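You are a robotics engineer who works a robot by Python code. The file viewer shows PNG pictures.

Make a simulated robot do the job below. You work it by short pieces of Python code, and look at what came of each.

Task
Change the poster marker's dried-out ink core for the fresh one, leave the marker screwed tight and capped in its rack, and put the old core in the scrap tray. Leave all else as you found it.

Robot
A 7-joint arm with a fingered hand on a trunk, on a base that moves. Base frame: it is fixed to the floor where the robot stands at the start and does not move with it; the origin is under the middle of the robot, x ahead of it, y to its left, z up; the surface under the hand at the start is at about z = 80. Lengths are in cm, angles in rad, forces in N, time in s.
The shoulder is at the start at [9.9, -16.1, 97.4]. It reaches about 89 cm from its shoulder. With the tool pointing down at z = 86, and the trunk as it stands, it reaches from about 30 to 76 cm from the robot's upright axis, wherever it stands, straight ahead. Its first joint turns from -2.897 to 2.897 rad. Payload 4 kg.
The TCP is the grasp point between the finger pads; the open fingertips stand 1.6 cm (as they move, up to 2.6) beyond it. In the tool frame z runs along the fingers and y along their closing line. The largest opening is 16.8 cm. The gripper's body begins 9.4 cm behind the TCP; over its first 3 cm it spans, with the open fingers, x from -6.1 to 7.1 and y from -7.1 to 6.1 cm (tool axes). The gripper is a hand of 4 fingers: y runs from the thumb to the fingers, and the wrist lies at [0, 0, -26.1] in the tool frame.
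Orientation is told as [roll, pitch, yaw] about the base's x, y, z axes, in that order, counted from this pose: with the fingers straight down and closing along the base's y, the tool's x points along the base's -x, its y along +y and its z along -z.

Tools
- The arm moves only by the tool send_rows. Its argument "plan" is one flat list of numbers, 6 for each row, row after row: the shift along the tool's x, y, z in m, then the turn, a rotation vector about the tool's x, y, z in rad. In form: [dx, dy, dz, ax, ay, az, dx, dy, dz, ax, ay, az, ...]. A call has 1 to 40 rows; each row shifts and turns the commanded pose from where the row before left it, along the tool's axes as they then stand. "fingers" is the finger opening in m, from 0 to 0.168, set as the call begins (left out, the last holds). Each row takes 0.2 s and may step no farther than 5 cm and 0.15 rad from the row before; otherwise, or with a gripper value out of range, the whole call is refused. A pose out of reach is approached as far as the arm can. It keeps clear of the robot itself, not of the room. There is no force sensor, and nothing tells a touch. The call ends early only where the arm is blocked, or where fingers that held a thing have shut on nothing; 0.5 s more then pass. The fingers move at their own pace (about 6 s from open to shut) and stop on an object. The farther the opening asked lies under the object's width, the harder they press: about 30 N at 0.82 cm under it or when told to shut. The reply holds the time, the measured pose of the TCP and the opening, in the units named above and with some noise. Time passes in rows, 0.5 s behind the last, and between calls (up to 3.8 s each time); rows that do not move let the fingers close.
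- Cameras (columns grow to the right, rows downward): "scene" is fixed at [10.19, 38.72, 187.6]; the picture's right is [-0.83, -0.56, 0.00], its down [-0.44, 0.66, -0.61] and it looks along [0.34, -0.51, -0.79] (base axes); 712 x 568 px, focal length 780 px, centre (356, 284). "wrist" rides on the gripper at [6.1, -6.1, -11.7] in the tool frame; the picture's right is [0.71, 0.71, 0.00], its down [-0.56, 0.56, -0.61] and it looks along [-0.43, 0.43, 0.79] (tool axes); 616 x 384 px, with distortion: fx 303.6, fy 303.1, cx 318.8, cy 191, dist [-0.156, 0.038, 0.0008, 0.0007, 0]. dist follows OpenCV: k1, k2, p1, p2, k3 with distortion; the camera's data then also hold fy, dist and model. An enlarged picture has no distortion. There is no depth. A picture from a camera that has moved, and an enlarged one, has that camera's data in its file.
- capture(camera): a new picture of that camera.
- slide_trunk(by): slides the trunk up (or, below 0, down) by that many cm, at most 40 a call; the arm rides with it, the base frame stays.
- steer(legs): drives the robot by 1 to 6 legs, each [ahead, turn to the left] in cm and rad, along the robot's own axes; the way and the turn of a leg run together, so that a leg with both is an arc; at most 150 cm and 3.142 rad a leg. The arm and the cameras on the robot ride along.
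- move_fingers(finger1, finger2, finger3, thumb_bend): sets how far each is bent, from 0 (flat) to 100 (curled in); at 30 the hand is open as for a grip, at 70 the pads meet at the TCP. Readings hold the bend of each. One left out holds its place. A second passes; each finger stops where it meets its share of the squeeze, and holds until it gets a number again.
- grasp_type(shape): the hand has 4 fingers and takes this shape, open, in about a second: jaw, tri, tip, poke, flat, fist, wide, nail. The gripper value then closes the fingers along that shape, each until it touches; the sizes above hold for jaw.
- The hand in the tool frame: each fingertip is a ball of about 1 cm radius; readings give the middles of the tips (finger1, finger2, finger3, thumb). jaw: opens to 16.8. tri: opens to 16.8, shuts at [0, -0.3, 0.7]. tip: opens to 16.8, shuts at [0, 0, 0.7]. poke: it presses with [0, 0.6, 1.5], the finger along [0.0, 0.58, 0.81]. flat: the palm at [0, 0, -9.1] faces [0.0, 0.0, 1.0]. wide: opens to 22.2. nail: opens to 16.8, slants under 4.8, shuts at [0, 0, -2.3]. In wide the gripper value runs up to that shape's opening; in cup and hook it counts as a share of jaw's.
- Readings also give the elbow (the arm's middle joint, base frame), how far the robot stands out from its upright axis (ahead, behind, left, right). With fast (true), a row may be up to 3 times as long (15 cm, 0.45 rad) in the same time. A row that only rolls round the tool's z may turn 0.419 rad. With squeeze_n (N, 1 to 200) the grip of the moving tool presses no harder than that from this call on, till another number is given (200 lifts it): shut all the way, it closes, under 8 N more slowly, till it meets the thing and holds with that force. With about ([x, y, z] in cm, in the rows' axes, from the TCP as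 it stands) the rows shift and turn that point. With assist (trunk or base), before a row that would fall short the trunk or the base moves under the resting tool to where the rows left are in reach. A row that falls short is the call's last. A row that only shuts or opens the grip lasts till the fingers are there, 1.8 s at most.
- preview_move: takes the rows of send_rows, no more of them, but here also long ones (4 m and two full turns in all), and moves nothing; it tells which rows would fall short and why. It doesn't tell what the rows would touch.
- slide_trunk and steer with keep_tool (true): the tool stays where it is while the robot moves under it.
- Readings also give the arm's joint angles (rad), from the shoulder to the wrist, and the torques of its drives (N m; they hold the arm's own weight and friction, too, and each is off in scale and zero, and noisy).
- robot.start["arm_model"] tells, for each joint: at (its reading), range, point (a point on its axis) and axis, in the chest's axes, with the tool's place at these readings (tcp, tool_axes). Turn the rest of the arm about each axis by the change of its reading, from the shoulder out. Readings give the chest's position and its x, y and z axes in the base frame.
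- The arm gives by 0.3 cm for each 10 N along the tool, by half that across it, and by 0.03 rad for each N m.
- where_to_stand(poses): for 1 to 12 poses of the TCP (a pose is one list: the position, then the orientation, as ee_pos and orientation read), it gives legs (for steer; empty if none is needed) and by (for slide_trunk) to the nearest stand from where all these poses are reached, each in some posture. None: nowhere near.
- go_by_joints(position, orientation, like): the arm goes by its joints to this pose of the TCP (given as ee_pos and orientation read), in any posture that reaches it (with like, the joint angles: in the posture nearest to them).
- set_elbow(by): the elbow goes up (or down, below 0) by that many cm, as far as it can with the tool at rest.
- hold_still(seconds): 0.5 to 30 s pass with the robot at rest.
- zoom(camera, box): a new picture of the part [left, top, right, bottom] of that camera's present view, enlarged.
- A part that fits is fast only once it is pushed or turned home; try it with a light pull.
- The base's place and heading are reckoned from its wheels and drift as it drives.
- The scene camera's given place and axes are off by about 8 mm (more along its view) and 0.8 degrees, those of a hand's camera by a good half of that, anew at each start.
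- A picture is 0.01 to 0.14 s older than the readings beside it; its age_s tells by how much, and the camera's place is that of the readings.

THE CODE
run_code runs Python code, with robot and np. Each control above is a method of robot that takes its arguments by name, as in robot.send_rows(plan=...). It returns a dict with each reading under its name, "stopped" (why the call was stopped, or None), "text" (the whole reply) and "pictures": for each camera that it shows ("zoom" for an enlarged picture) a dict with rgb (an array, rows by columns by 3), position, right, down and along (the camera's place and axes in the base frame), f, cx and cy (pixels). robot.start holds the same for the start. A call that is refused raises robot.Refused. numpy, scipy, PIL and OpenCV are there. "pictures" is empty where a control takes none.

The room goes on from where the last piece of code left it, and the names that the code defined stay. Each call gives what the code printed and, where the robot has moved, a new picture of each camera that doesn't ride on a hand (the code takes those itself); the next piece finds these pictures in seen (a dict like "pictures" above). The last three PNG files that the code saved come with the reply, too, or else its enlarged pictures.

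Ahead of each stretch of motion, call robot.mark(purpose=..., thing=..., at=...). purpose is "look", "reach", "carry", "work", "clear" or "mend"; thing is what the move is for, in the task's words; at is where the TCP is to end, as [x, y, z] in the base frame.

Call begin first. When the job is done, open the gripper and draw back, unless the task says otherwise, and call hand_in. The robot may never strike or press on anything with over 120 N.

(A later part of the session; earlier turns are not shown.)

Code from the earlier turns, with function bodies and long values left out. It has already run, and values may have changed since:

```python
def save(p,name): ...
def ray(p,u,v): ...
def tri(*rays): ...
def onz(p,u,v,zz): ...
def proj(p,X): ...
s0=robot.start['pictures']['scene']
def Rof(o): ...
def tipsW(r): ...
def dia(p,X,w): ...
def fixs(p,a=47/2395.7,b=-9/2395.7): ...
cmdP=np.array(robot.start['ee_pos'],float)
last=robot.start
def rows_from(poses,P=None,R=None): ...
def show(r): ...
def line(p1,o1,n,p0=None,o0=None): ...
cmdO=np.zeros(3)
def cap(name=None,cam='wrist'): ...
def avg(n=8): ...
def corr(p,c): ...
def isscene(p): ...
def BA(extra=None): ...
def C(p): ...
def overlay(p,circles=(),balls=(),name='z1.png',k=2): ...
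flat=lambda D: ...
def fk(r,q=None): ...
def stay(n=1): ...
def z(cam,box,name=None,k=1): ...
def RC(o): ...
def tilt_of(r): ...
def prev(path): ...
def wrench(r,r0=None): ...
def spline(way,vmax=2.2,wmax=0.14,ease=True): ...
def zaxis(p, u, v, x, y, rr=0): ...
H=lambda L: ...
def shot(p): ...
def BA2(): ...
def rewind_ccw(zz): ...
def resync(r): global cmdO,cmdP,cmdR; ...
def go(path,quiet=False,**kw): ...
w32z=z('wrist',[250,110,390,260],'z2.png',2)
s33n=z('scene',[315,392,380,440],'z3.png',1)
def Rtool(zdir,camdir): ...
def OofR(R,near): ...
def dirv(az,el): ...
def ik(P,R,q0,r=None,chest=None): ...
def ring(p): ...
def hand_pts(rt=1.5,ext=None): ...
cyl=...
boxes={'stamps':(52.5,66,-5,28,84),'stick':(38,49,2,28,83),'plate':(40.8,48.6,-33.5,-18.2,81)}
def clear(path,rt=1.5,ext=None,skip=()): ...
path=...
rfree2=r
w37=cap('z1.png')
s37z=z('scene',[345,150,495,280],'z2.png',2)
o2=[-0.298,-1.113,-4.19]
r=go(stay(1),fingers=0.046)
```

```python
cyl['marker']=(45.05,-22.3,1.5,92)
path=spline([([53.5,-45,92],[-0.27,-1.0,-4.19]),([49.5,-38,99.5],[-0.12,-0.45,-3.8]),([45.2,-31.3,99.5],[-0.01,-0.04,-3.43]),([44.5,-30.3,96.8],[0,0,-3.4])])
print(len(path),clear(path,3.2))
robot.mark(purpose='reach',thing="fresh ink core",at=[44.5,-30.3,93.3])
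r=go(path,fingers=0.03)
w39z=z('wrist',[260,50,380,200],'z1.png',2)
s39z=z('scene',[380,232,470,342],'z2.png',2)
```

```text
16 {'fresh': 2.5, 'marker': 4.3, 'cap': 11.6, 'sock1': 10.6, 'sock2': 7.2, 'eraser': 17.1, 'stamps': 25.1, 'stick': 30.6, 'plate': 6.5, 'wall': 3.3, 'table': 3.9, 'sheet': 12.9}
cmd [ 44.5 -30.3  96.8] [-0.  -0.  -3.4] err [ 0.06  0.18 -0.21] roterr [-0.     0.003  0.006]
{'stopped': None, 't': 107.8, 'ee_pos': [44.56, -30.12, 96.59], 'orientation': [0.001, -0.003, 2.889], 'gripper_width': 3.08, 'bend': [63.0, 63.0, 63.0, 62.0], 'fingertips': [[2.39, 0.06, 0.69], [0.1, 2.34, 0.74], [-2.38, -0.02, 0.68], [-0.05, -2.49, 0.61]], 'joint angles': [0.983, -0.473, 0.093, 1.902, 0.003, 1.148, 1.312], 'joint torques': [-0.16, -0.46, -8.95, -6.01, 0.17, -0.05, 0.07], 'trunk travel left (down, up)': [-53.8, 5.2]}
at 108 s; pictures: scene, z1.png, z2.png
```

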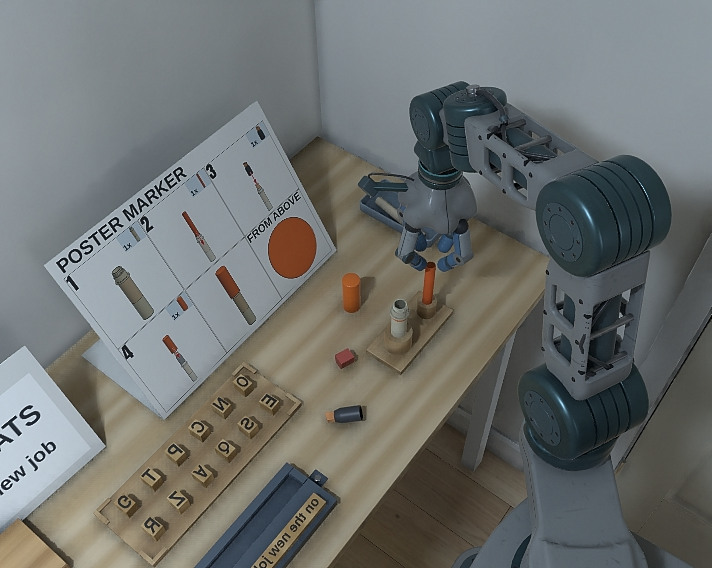

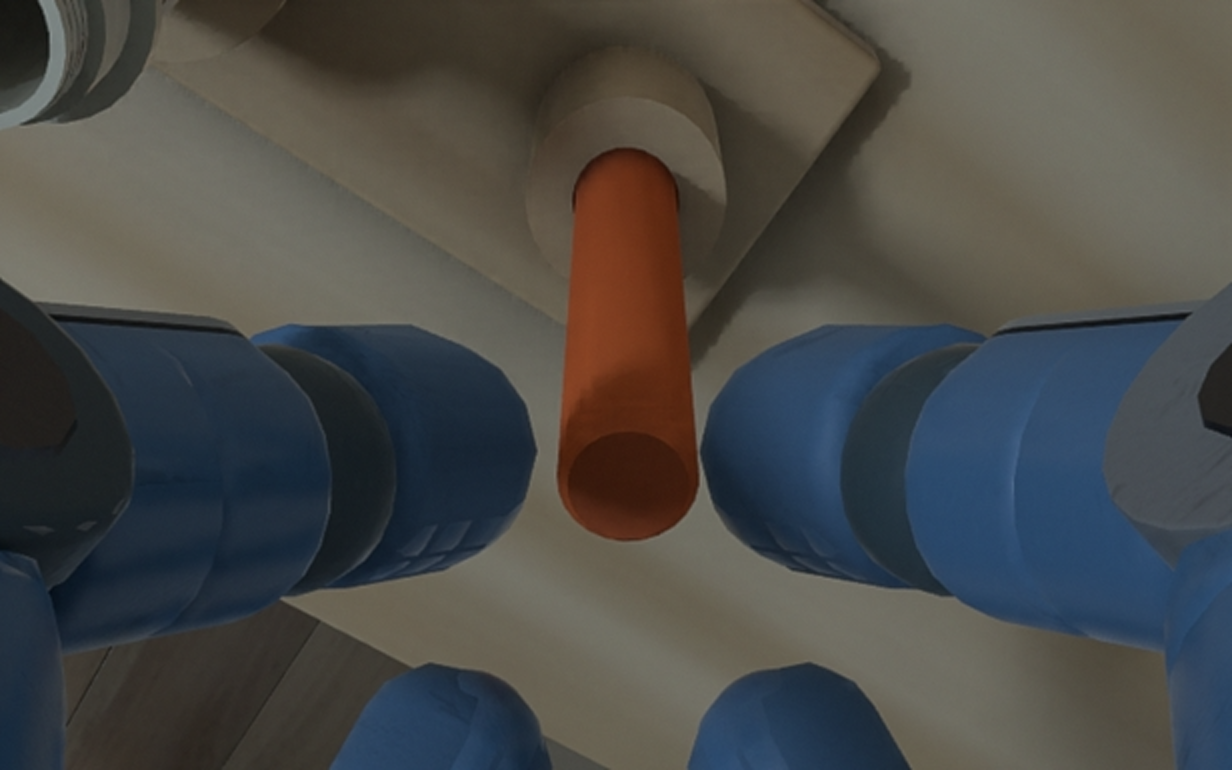

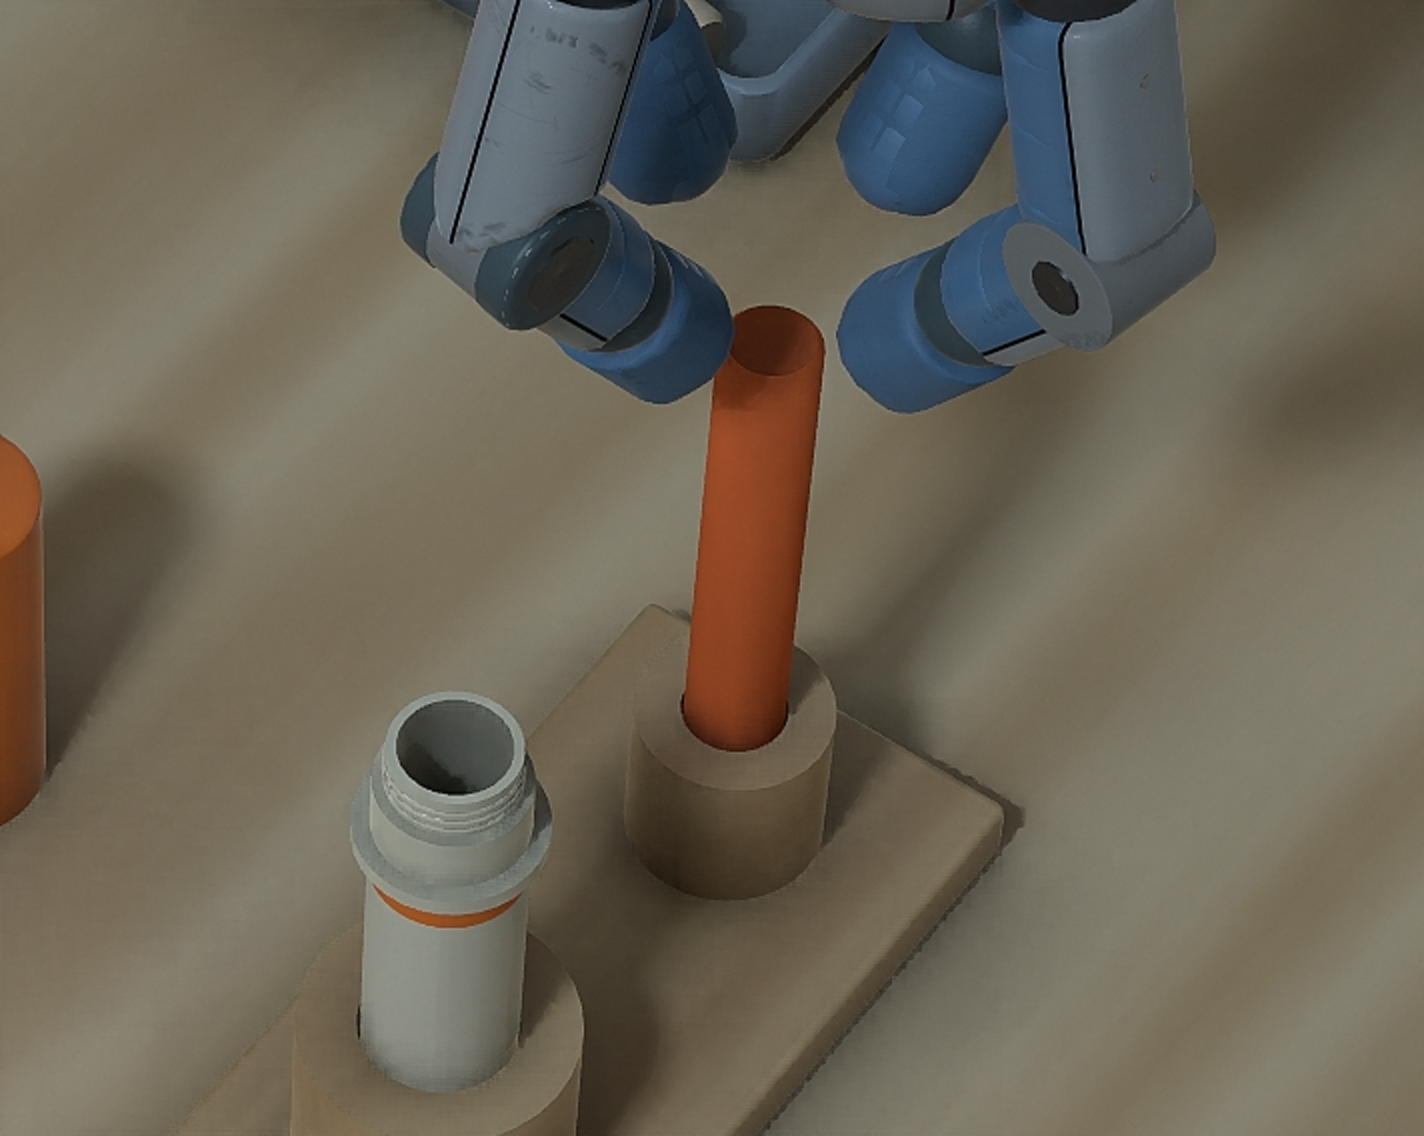

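```python
print(tri(ray(C(w39z),628/2,485/2),ray(C(s39z),773/2,341/2)))
r=go(spline([([44.5,-30.33,93.3],[0,0,-3.4])],vmax=1.6))
r=go(stay(1),fingers=0.0,squeeze_n=12)
if 1.1<r['gripper_width']<1.7:
    robot.mark(purpose='carry',thing="fresh ink core",at=[45.0,-22.3,93.7])
    path=line([44.5,-30.33,97.8],[0,0,-3.4],5)
    sv=(cmdP.copy(),cmdO.copy()); cmdP,cmdO=path[-1]
    path+=spline([([44.55,-29.8,102.5],[0,0,-3.4]),([44.8,-26,106.2],[0,0,-3.4]),([45.0,-22.9,106.1],[0,0,-3.4]),([45.02,-22.32,105.1],[0,0,-3.4])],vmax=1.8)
    cmdP,cmdO=sv
    r=go(path); rfree=r
w40z=z('wrist',[280,45,360,115],'z1.png',2)
s40z=z('scene',[378,275,422,325],'z2.png',2)
```

```text
(array([ 44.489, -30.272,  93.368]), [np.float64(0.01417671775913317), np.float64(0.014176717759131208)])
cmd [ 44.5  -30.33  93.3 ] [ 0.   0.  -3.4] err [ 0.07  0.08 -0.01] roterr [-0.003  0.002  0.004]
{'stopped': None, 't': 109.0, 'ee_pos': [44.57, -30.25, 93.29], 'orientation': [0.003, -0.001, 2.887], 'gripper_width': 3.08, 'bend': [63.0, 63.0, 63.0, 62.0], 'fingertips': [[2.39, 0.06, 0.69], [0.1, 2.34, 0.74], [-2.38, -0.02, 0.68], [-0.05, -2.49, 0.61]], 'joint angles': [0.981, -0.471, 0.141, 1.969, 0.003, 1.033, 1.312], 'joint torques': [0.52, -0.11, -8.72, -5.68, 0.07, -0.09, -0.01], 'trunk travel left (down, up)': [-53.8, 5.2]}
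cmd [ 44.5  -30.33  93.3 ] [ 0.   0.  -3.4] err [ 0.06  0.04 -0.03] roterr [-0.003  0.002  0.004]
{'stopped': None, 't': 110.6, 'ee_pos': [44.56, -30.29, 93.27], 'orientation': [0.003, -0.001, 2.887], 'gripper_width': 1.33, 'bend': [68.0, 68.0, 68.0, 67.0], 'fingertips': [[1.51, 0.04, 0.59], [0.02, 1.52, 0.63], [-1.39, 0.03, 0.68], [0.0, -1.46, 0.56]], 'joint angles': [0.981, -0.471, 0.141, 1.969, 0.003, 1.033, 1.312], 'joint torques': [0.0, -0.36, -9.17, -5.87, 0.09, -0.03, 0.03], 'trunk travel left (down, up)': [-53.8, 5.2]}
cmd [ 45.02 -22.32 105.1 ] [ 0.   0.  -3.4] err [ 0.17 -0.08  0.  ] roterr [-0.003  0.002  0.004]
{'stopped': None, 't': 114.0, 'ee_pos': [45.19, -22.4, 105.1], 'orientation': [0.003, -0.001, 2.887], 'gripper_width': 1.34, 'bend': [68.0, 68.0, 68.0, 67.0], 'fingertips': [[1.51, 0.04, 0.59], [0.02, 1.52, 0.63], [-1.39, 0.03, 0.68], [0.0, -1.46, 0.56]], 'joint angles': [0.843, -0.51, -0.098, 1.82, 0.012, 1.421, 1.48], 'joint torques': [0.03, 0.17, -6.6, -6.39, 0.04, -0.09, 0.06], 'trunk travel left (down, up)': [-53.8, 5.2]}
at 114 s; pictures: scene, z1.png, z2.png
```

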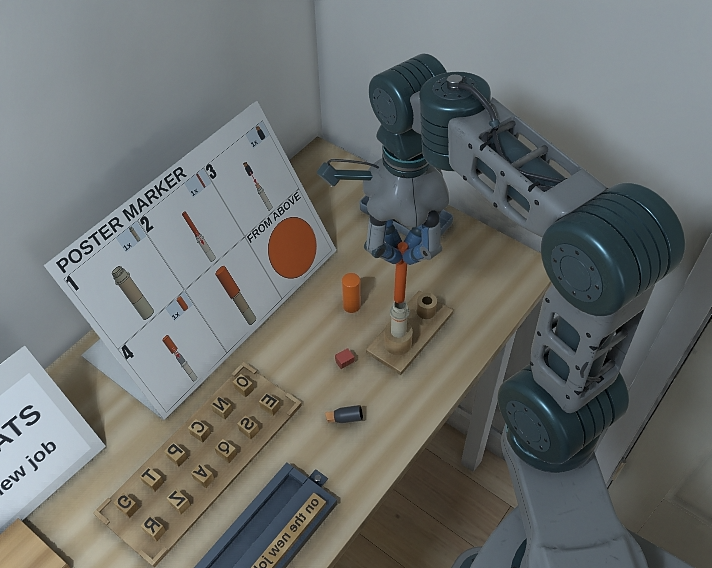

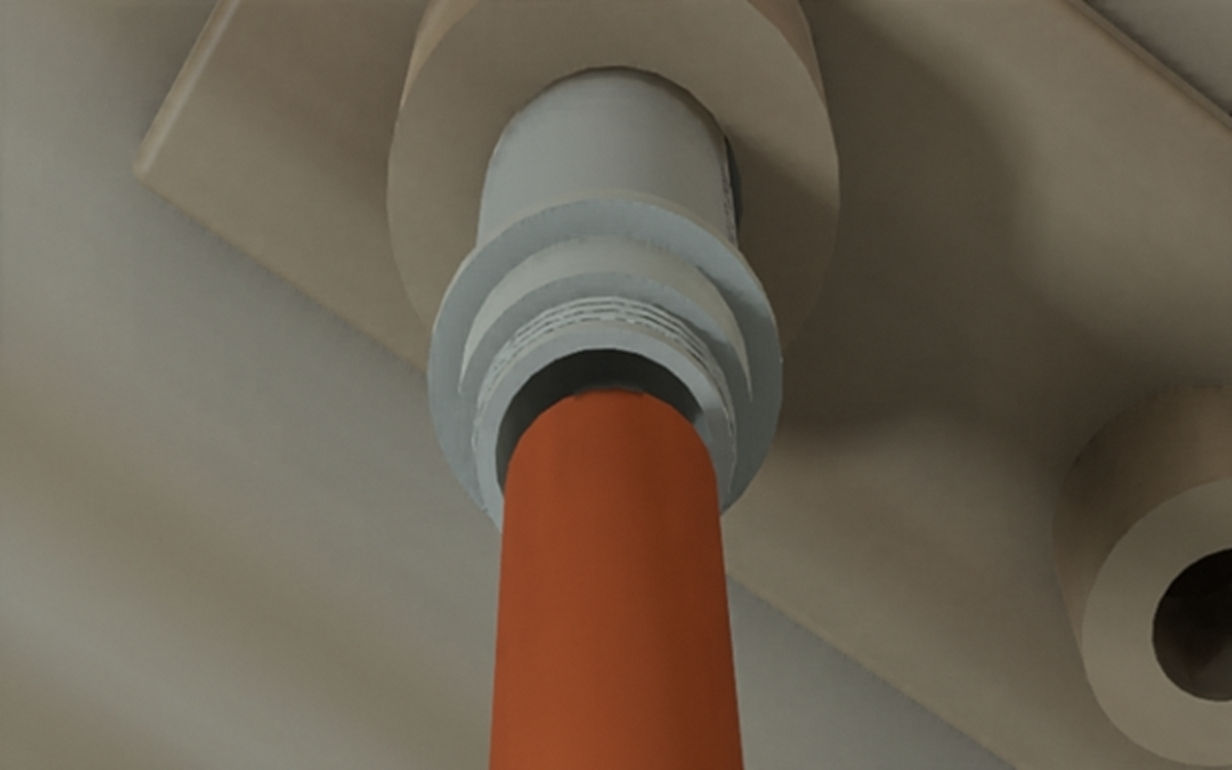

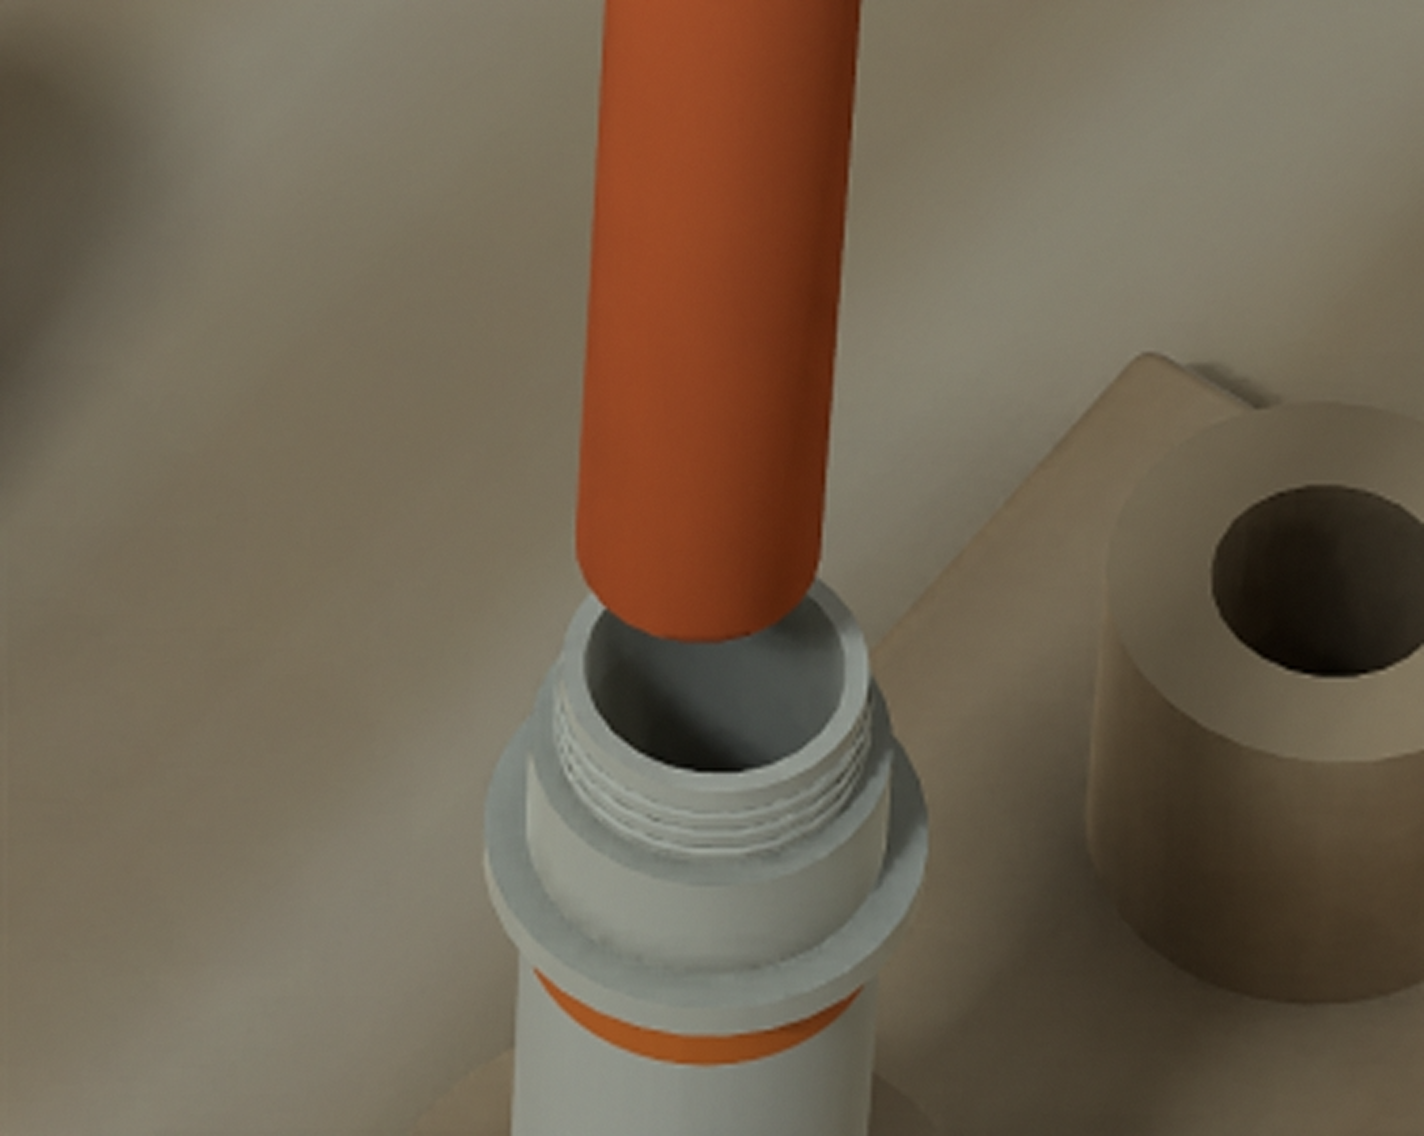

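```python
m,e=tri(ray(C(w40z),606/2,462/2),ray(C(s40z),715/2,668/2)); b,e2=tri(ray(C(w40z),612/2,497/2),ray(C(s40z),699/2,543/2))
print(m,e,b,e2,m-b)
d=m-b
r=go(line(cmdP+[d[0]*0.7,d[1]*0.7,d[2]+0.35],cmdO,3))
w41z=z('wrist',[280,45,360,115],'z1.png',1)
s41z=z('scene',[378,275,422,325],'z2.png',1)
```

```text
[ 44.995 -22.306  91.853] [np.float64(0.00326289987515491), np.float64(0.003262899875153737)] [ 45.164 -22.271  93.149] [np.float64(0.01577064033334745), np.float64(0.015770640333355228)] [-0.168 -0.035 -1.296]
cmd [ 44.902 -22.345 104.154] [ 0.   0.  -3.4] err [ 0.128 -0.105 -0.034] roterr [-0.003  0.002  0.006]
{'stopped': None, 't': 115.1, 'ee_pos': [45.03, -22.45, 104.12], 'orientation': [0.003, -0.001, 2.889], 'gripper_width': 1.34, 'bend': [68.0, 68.0, 68.0, 67.0], 'fingertips': [[1.51, 0.04, 0.59], [0.02, 1.52, 0.63], [-1.39, 0.03, 0.68], [0.0, -1.46, 0.56]], 'joint angles': [0.876, -0.553, -0.093, 1.848, 0.007, 1.388, 1.496], 'joint torques': [0.23, -0.18, -7.01, -6.15, 0.01, -0.11, 0.05], 'trunk travel left (down, up)': [-53.8, 5.2]}
at 115 s; pictures: scene, z1.png, z2.png
```

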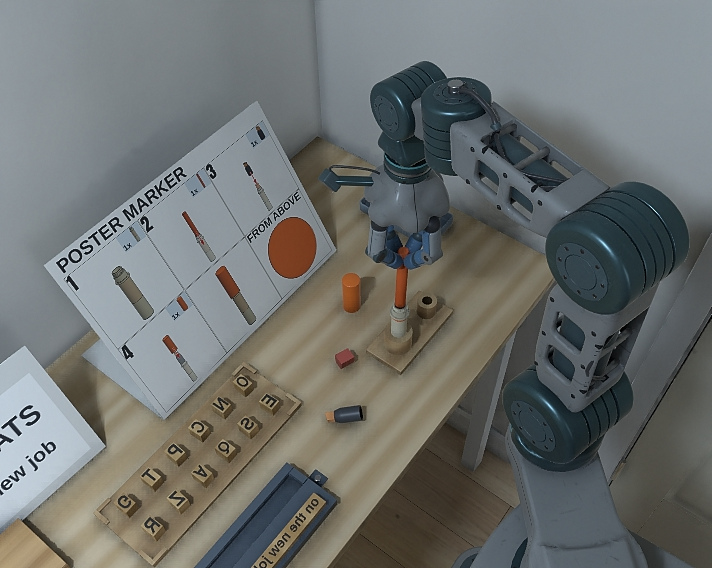

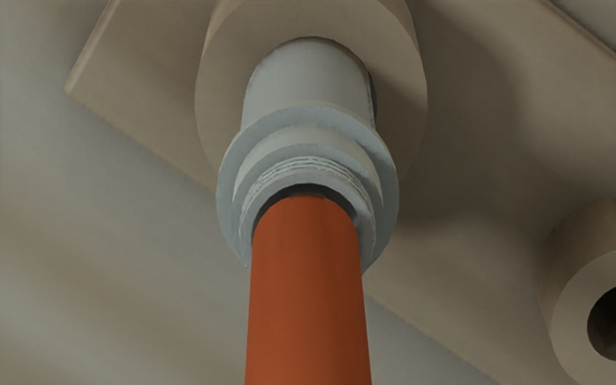

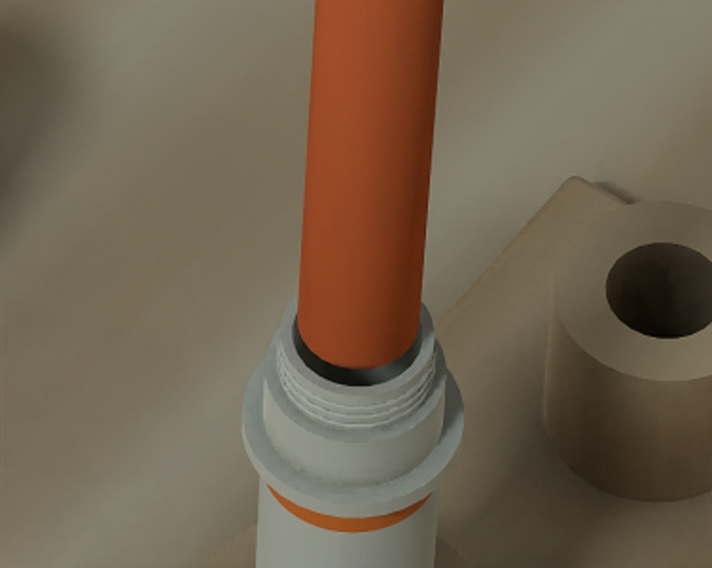

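```python
rfree=last
robot.mark(purpose='work',thing="fresh ink core",at=[45.0,-22.3,93.6])
r=go(line(cmdP+[0,0,-0.9],cmdO,3)); W=wrench(r); print(W)
w42z=z('wrist',[280,45,360,115],'z1.png',1)
if W[2]>-4 and r['ee_pos'][2]-cmdP[2]<0.2:
    r=go(line([44.97,-22.3,94.0],cmdO,11)); print(wrench(r))
w43z=z('wrist',[260,50,380,200],'z2.png',1)
s43z=z('scene',[370,262,440,352],'z3.png',1)
```

```text
cmd [ 44.902 -22.345 103.254] [ 0.   0.  -3.4] err [ 0.048 -0.125 -0.124] roterr [-0.003  0.002  0.004]
{'stopped': None, 't': 116.2, 'ee_pos': [44.95, -22.47, 103.13], 'orientation': [0.003, -0.001, 2.887], 'gripper_width': 1.34, 'bend': [68.0, 68.0, 68.0, 67.0], 'fingertips': [[1.51, 0.04, 0.59], [0.02, 1.52, 0.63], [-1.39, 0.03, 0.68], [0.0, -1.46, 0.56]], 'joint angles': [0.88, -0.555, -0.089, 1.88, 0.005, 1.353, 1.496], 'joint torques': [0.19, -0.25, -6.84, -6.37, 0.06, -0.04, 0.05], 'trunk travel left (down, up)': [-53.8, 5.2]}
[ 0.657 -0.203  0.664 -0.045  0.271 -0.001]
cmd [ 44.97 -22.3   94.  ] [ 0.   0.  -3.4] err [-0.05  0.    0.02] roterr [-0.003  0.002  0.004]
{'stopped': None, 't': 118.9, 'ee_pos': [44.92, -22.3, 94.02], 'orientation': [0.003, -0.001, 2.887], 'gripper_width': 1.36, 'bend': [68.0, 68.0, 68.0, 67.0], 'fingertips': [[1.51, 0.04, 0.59], [0.02, 1.52, 0.63], [-1.39, 0.03, 0.68], [0.0, -1.46, 0.56]], 'joint angles': [0.878, -0.557, -0.002, 2.114, 0.002, 1.033, 1.501], 'joint torques': [0.22, -0.28, -6.91, -5.69, 0.03, -0.14, 0.04], 'trunk travel left (down, up)': [-53.8, 5.2]}
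[ 0.754 -0.276 -0.865  0.014  0.177  0.011]
at 119 s; pictures: scene, z1.png, z2.png, z3.png
```

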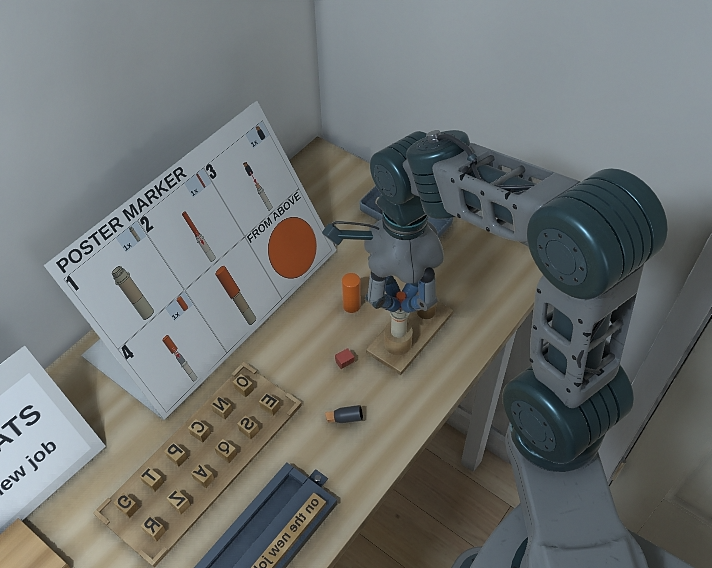

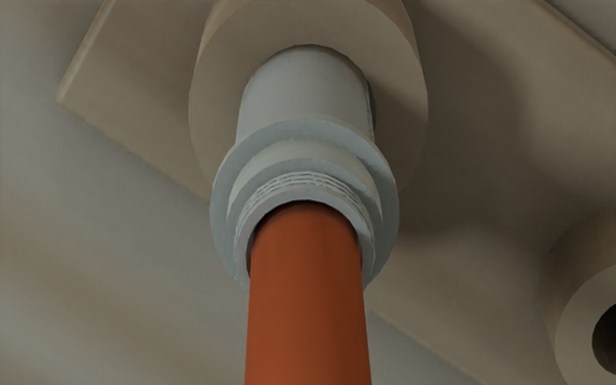

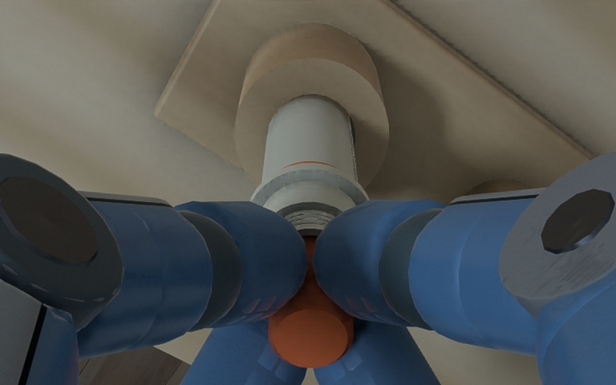

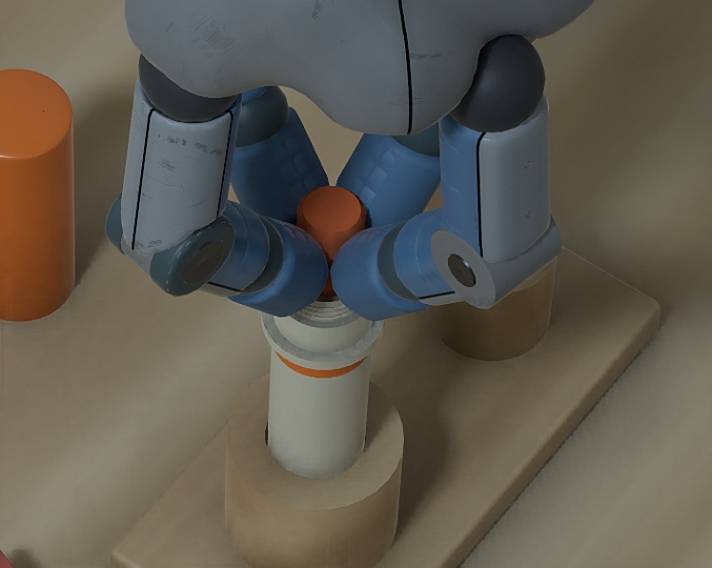

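```python
rfree=last
r=go(line([44.97,-22.3,93.42],cmdO,2)); print(wrench(r))
robot.mark(purpose='clear',thing="fresh ink core",at=[45.0,-22.3,97])
r=go(stay(1),fingers=0.036,quiet=True)
s44z=z('scene',[370,262,440,352],'z3.png',2)
s44n=z('scene',[315,392,380,440],'z2.png',1)
A,e=tri(ray(C(w32z),587/2,398/2),ray(C(s33n),503,250)); print(A,e)
B1,e=tri(ray(C(w32z),568/2,661/2),ray(C(s33n),110,248)); print(B1,e)
B2,e=tri(ray(C(w32z),671/2,656/2),ray(C(s33n),132,328)); print(B2,e)
for uv in [(284,278),(216,288),(127,301)]:
    print([onz(C(s33n),*uv,zz) for zz in (80.5,80.8,81.1)])
```

```text
cmd [ 44.97 -22.3   93.42] [ 0.   0.  -3.4] err [0.01 0.17 0.04] roterr [-0.003  0.002  0.004]
{'stopped': None, 't': 119.6, 'ee_pos': [44.98, -22.13, 93.46], 'orientation': [0.003, -0.001, 2.887], 'gripper_width': 1.37, 'bend': [68.0, 68.0, 68.0, 67.0], 'fingertips': [[1.51, 0.04, 0.59], [0.02, 1.52, 0.63], [-1.39, 0.03, 0.68], [0.0, -1.46, 0.56]], 'joint angles': [0.878, -0.555, 0.007, 2.122, 0.002, 1.014, 1.501], 'joint torques': [-0.03, -0.19, -6.68, -4.86, 0.08, -0.14, 0.02], 'trunk travel left (down, up)': [-53.8, 5.2]}
[-0.332  0.409 -2.119 -0.23  -0.037  0.017]
[42.778 -8.292 81.972] [np.float64(0.04815971973313031), np.float64(0.04815971973312838)]
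[47.706 -5.839 80.776] [np.float64(0.06837406820988812), np.float64(0.06837406820989173)]
[46.613 -4.85  81.117] [np.float64(0.05423435321591495), np.float64(0.05423435321591897)]
[array([45.461, -6.866, 80.5  ]), array([45.364, -6.74 , 80.8  ]), array([45.268, -6.614, 81.1  ])]
[array([46.157, -6.216, 80.5  ]), array([46.059, -6.091, 80.8  ]), array([45.96 , -5.967, 81.1  ])]
[array([47.068, -5.367, 80.5  ]), array([46.967, -5.245, 80.8  ]), array([46.865, -5.122, 81.1  ])]
at 121 s; pictures: scene, z3.png, z2.png
```

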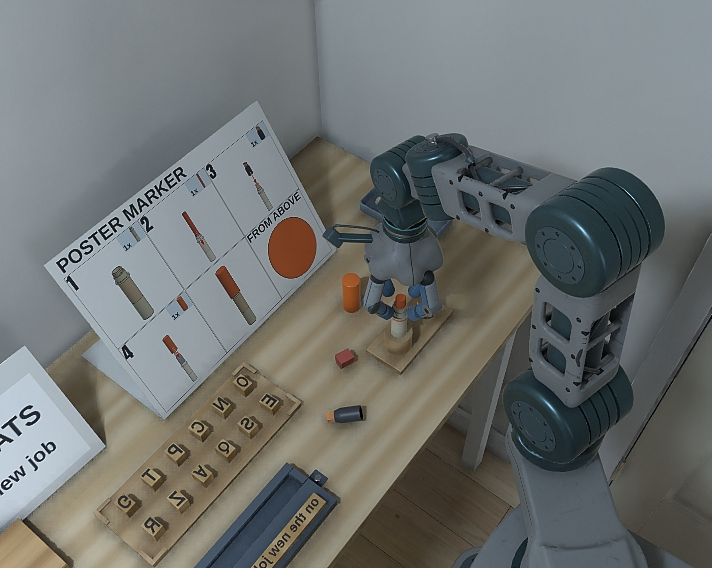

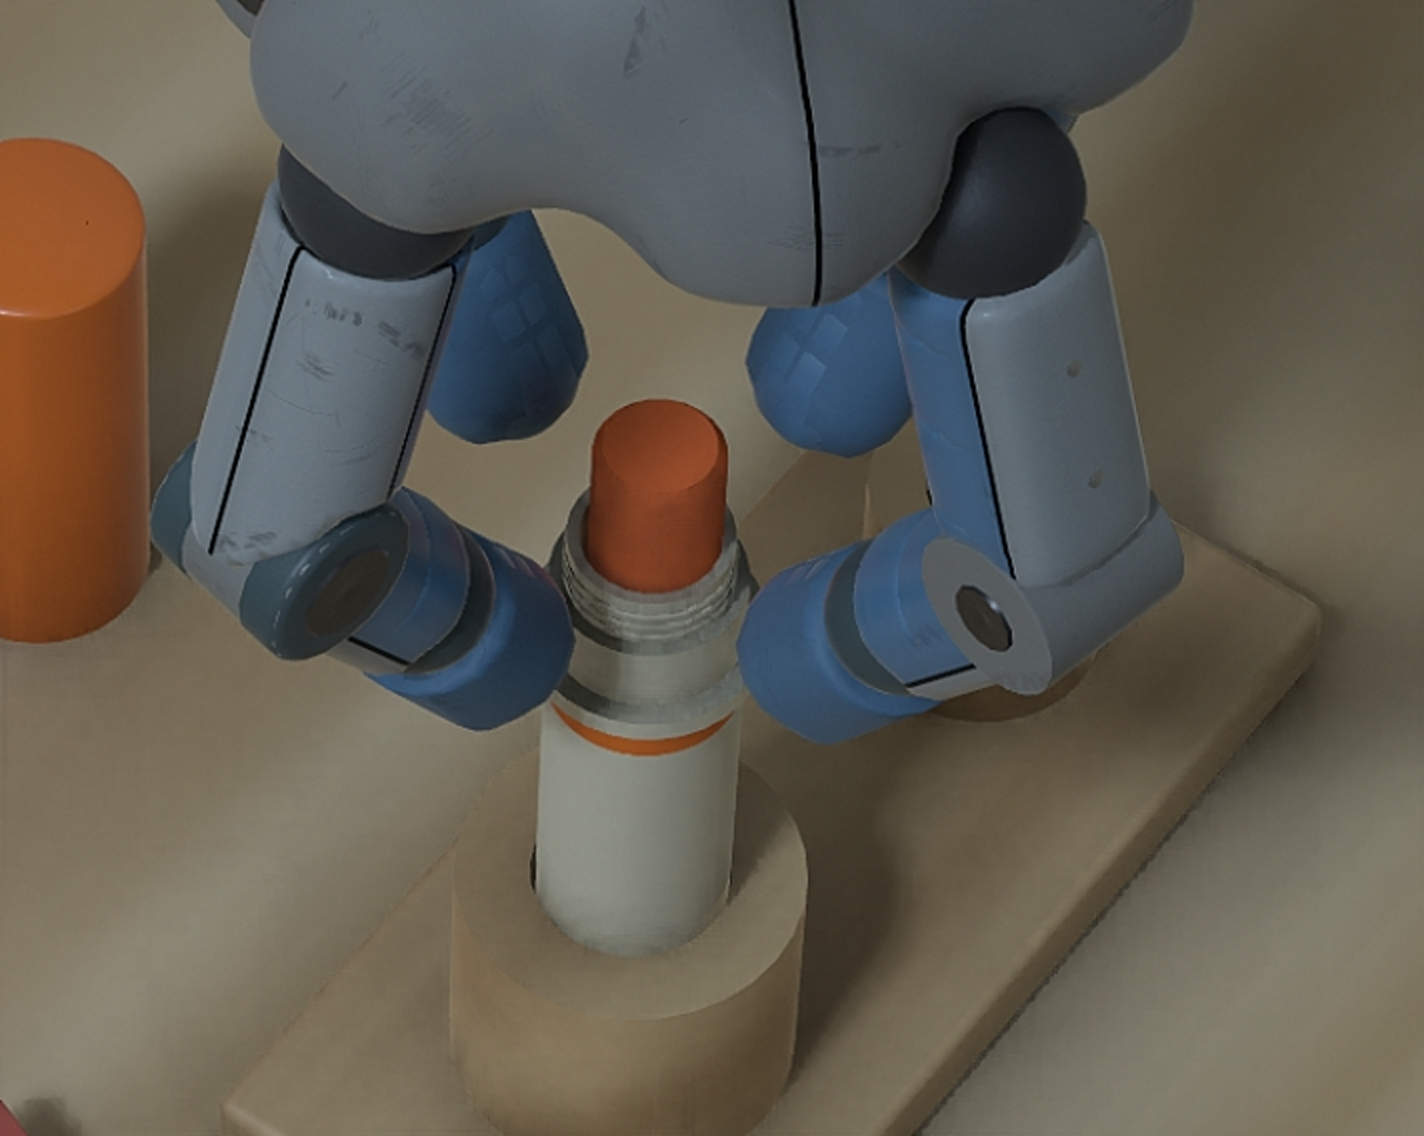

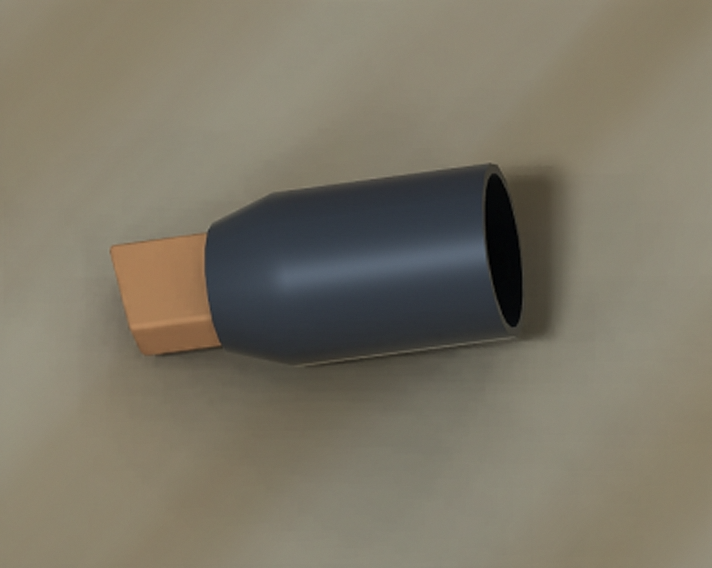

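```python
cyl.pop('fresh',None); cyl['marker']=(45.0,-22.3,1.5,93.8)
for n,uv,zz in [('stamp corner',(300,403),81.5),('stamp far',(245,363),81.5),('stamp near2',(155,565),81),('E stamp',(268,401),83.5),('stick corner',(289,463),82),('knob',(318,477),82.5)]: print(n,onz(C(s0),*uv,zz))
nax=np.array([47.05,-5.35,80.5])-A; nax/=np.linalg.norm(nax); naz=np.degrees(np.arctan2(nax[1],nax[0])); nel=np.degrees(np.arcsin(nax[2])); print(naz,nel)
al=40
Rp=Rtool(dirv(naz+180,-(90-al)),dirv(naz+180,al)); Op=OofR(Rp,-0.2)
pinT=np.array([-1.45,1.45,0.65]); G=A+1.55*nax+[0,0,0.05]
Pp=G-Rp@pinT; print('pick',Pp,Op,G)
print(clear([(Pp,Op)],3.8))
nT=Rp.T@nax; AT=Rp.T@(A-Pp); print(nT,AT)
phi=90-nel-al
for psi in (-10,5,20,34):
    Rq=Rtool(dirv(psi,-(90-phi)),[0,0,-1]); Oq=OofR(Rq,-0.2); Pq=np.array([45,-22.3,91.8])-Rq@AT
    print(psi,Rq@nT,Pq,Oq,clear([(Pq,Oq)],3.8))
    print(ik(Pq,Rq,np.array([1.9,-1.3,0.3,2.2,-.5,-.6,-1.5]))[:2])
    prev([(np.array([45,-22.3,98]),cmdO),(np.array([45,-15,98]),np.array([0,0,-1.8])),(Pp+[0,0,4],Op),(Pp,Op),(Pp+[0,0,8],Op),((Pp+Pq)/2+[0,0,11],(Op+Oq)/2),(Pq+[0,0,4],Oq),(Pq,Oq)])
```

```text
stamp corner [51.528 -4.725 81.5  ]
stamp far [63.007 -5.634 81.5  ]
stamp near2 [53.309 25.598 81.   ]
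E stamp [54.951 -1.526 83.5  ]
stick corner [46.85   4.197 82.   ]
knob [41.983  3.772 82.5  ]
34.55791796816509 -15.847329521665353
pick [43.057 -8.1   83.415] [-0.396  0.575 -0.182] [44.006 -7.446 81.599]
{'marker': 7.2, 'cap': 14.3, 'sock1': 7.3, 'sock2': 15.7, 'eraser': 3.9, 'stamps': 1.9, 'stick': 1.5, 'plate': 6.3, 'wall': 40.2, 'table': 0.1, 'sheet': 10.3}
[-0.645  0.645 -0.409] [-0.473  0.473  1.323]
-10 [-0. -0.  1.] [ 43.542 -22.043  91.731] [-0.2   -1.132 -0.96 ] {'marker': 0.1, 'cap': 10.8, 'sock1': 3.2, 'sock2': 5.2, 'eraser': 8.5, 'stamps': 16.5, 'stick': 18.2, 'plate': 6.9, 'wall': 26.0, 'table': 7.1, 'sheet': 21.7}
(array([ 2.302, -2.058,  0.39 ,  2.425, -0.094, -0.819, -0.883]), np.float64(0.0006267260365270686))
every row is in reach
fingertips at the last pose, as now bent (base frame): [[43.7, -20.0, 89.7], [45.2, -20.2, 93.3], [44.5, -24.1, 93.2], [43.1, -23.8, 89.7]]
5 [-0. -0.  1.] [ 43.525 -22.429  91.731] [ 0.1   -1.145 -0.698] {'marker': 0.1, 'cap': 10.3, 'sock1': 3.2, 'sock2': 4.7, 'eraser': 9.1, 'stamps': 17.3, 'stick': 20.0, 'plate': 6.9, 'wall': 21.8, 'table': 7.0, 'sheet': 21.6}
(array([ 2.123, -1.464,  0.476,  2.452, -0.852, -0.603, -1.723]), np.float64(0.0001713023484143783))
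every row is in reach
fingertips at the last pose, as now bent (base frame): [[43.1, -20.5, 89.7], [44.7, -20.3, 93.3], [45.0, -24.1, 93.2], [43.6, -24.3, 89.7]]
20 [-0. -0.  1.] [ 43.609 -22.806  91.731] [ 0.393 -1.08  -0.436] {'marker': 0.1, 'cap': 9.6, 'sock1': 3.2, 'sock2': 4.1, 'eraser': 9.7, 'stamps': 18.1, 'stick': 22.1, 'plate': 6.9, 'wall': 15.4, 'table': 6.6, 'sheet': 21.0}
(array([ 2.126, -1.294,  0.599,  2.237, -1.041, -0.208, -1.909]), np.float64(0.00017220818401426533))
every row is in reach
fingertips at the last pose, as now bent (base frame): [[42.7, -21.0, 89.7], [44.2, -20.4, 93.3], [45.5, -24.1, 93.2], [44.1, -24.6, 89.7]]
34 [ 0. -0.  1.] [ 43.773 -23.128  91.731] [ 0.643 -0.953 -0.192] {'marker': 0.1, 'cap': 8.8, 'sock1': 3.2, 'sock2': 3.6, 'eraser': 10.2, 'stamps': 18.9, 'stick': 22.8, 'plate': 6.9, 'wall': 10.1, 'table': 6.1, 'sheet': 20.5}
(array([ 2.045, -1.139,  0.71 ,  2.013, -1.157,  0.107, -1.944]), np.float64(0.00019453437313020642))
every row is in reach
fingertips at the last pose, as now bent (base frame): [[42.5, -21.6, 89.7], [43.8, -20.6, 93.2], [46.0, -23.9, 93.2], [44.7, -24.7, 89.7]]
at 121 s; pictures: scene
```

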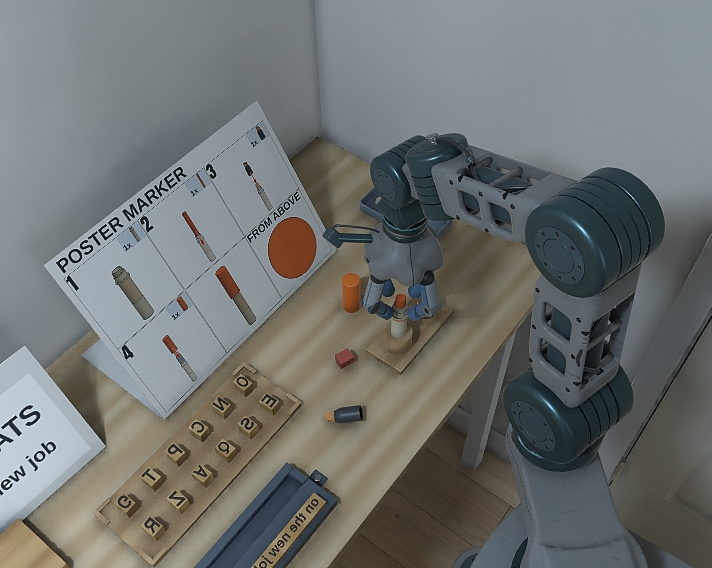

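```python
boxes['stamps']=(51.5,66,-5.5,28,83.6)
path=spline([([45,-22.3,97],[0,0,-3.3]),([44.6,-17,98],[-0.08,0.12,-2.3]),([43.6,-10,93],[-0.28,0.42,-0.9]),(Pp+[0,0,5.5],Op),(Pp+[0,0,2.8],Op)])
print(len(path),clear(path,3.8))
robot.mark(purpose='mend',thing="marker's nib section",at=[float(v) for v in Pp])
r=go(path,fingers=0.058); rfree=r
w45z=z('wrist',[250,100,390,260],'z1.png',2)
s45z=z('scene',[290,370,400,460],'z2.png',1)
```

```text
28 {'marker': 1.2, 'cap': 8.2, 'sock1': 7.9, 'sock2': 8.8, 'eraser': 4.8, 'stamps': 2.9, 'stick': 3.2, 'plate': 8.0, 'wall': 23.7, 'table': 2.9, 'sheet': 11.1}
cmd [43.057 -8.1   86.215] [-0.396  0.575 -0.182] err [-0.177  0.18  -0.075] roterr [-0.001  0.003  0.004]
{'stopped': None, 't': 127.2, 'ee_pos': [42.88, -7.92, 86.14], 'orientation': [-0.538, 0.474, -0.311], 'gripper_width': 5.73, 'bend': [56.0, 56.0, 56.0, 57.0], 'fingertips': [[3.73, 0.0, 0.72], [0.01, 3.79, 0.64], [-3.97, -0.06, 0.75], [0.06, -3.8, 0.68]], 'joint angles': [0.548, -0.935, 0.6, 1.861, 0.614, 1.325, -1.555], 'joint torques': [0.57, 0.12, -11.43, -3.65, 0.79, 0.75, 0.01], 'trunk travel left (down, up)': [-53.8, 5.2]}
at 127 s; pictures: scene, z1.png, z2.png
```

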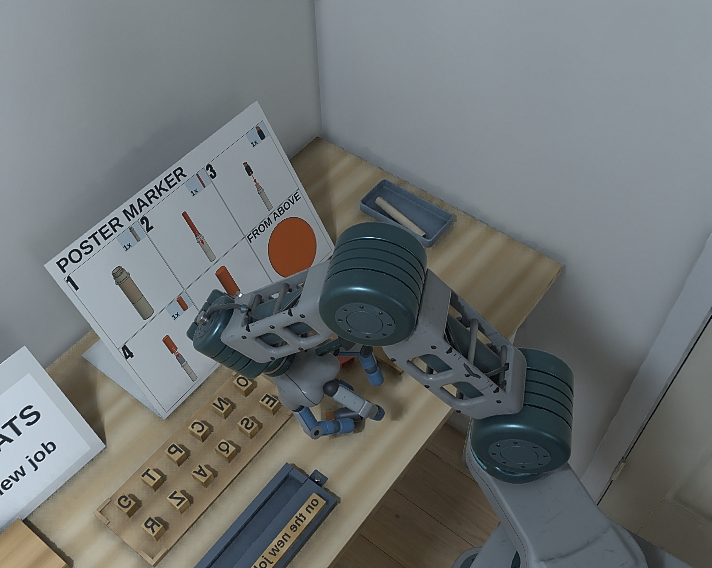

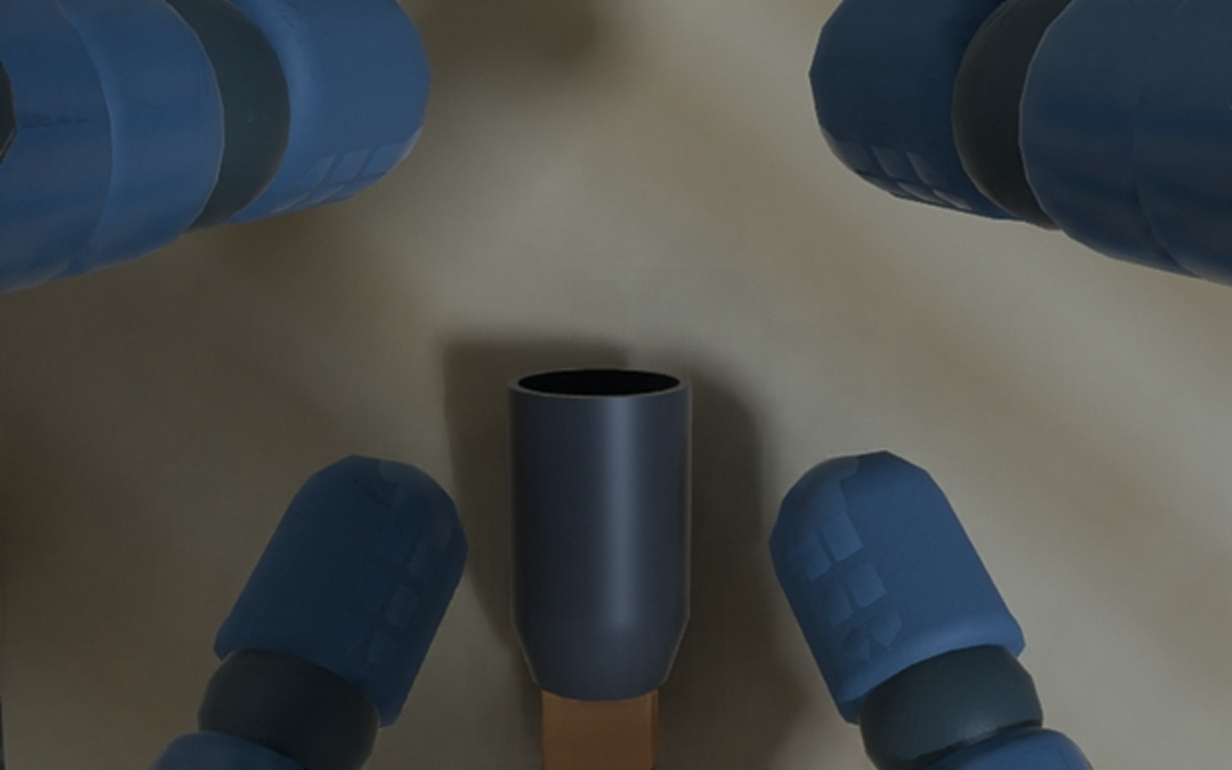

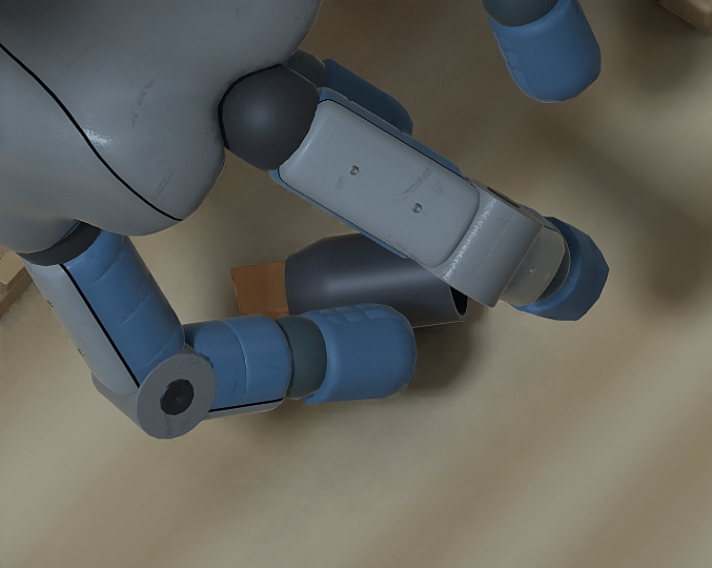

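```python
A2,e=tri(ray(C(w45z),600/2,382/2),ray(C(w32z),587/2,398/2),ray(C(s33n),503,250)); print(A2,e,onz(C(w45z),600/2,382/2,81.95),onz(C(w45z),601/2,612/2,81.12))
r=go(line(Pp+[0.1,-0.08,0.1],Op,5)); print(wrench(r))
w46z=z('wrist',[250,100,390,260],'z1.png',2)
s46z=z('scene',[290,370,400,460],'z2.png',1)
print(tipsW(r))
```

```text
[42.718 -8.349 82.044] [np.float64(0.11775794340748016), np.float64(0.05552462560950111), np.float64(0.10617525569693603)] [42.662 -8.461 81.95 ] [45.109 -6.764 81.12 ]
cmd [43.157 -8.18  83.515] [-0.396  0.575 -0.182] err [-0.007  0.1   -0.105] roterr [0.001 0.003 0.005]
{'stopped': None, 't': 128.7, 'ee_pos': [43.15, -8.08, 83.41], 'orientation': [-0.536, 0.475, -0.309], 'gripper_width': 5.73, 'bend': [56.0, 56.0, 56.0, 57.0], 'fingertips': [[3.73, 0.0, 0.72], [0.01, 3.79, 0.64], [-3.86, -0.01, 0.52], [0.06, -3.8, 0.68]], 'joint angles': [0.599, -0.977, 0.684, 1.824, 0.531, 1.285, -1.473], 'joint torques': [0.53, -0.68, -12.37, -3.01, 0.66, 0.68, 0.08], 'trunk travel left (down, up)': [-53.8, 5.2]}
[-4.49   0.587  0.381  0.099 -1.105  0.374]
[[ 39.609  -7.335  84.565]
 [ 42.95   -4.939  81.204]
 [ 46.144  -9.324  81.252]
 [ 42.591 -11.696  84.643]]
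at 129 s; pictures: scene, z1.png, z2.png
```

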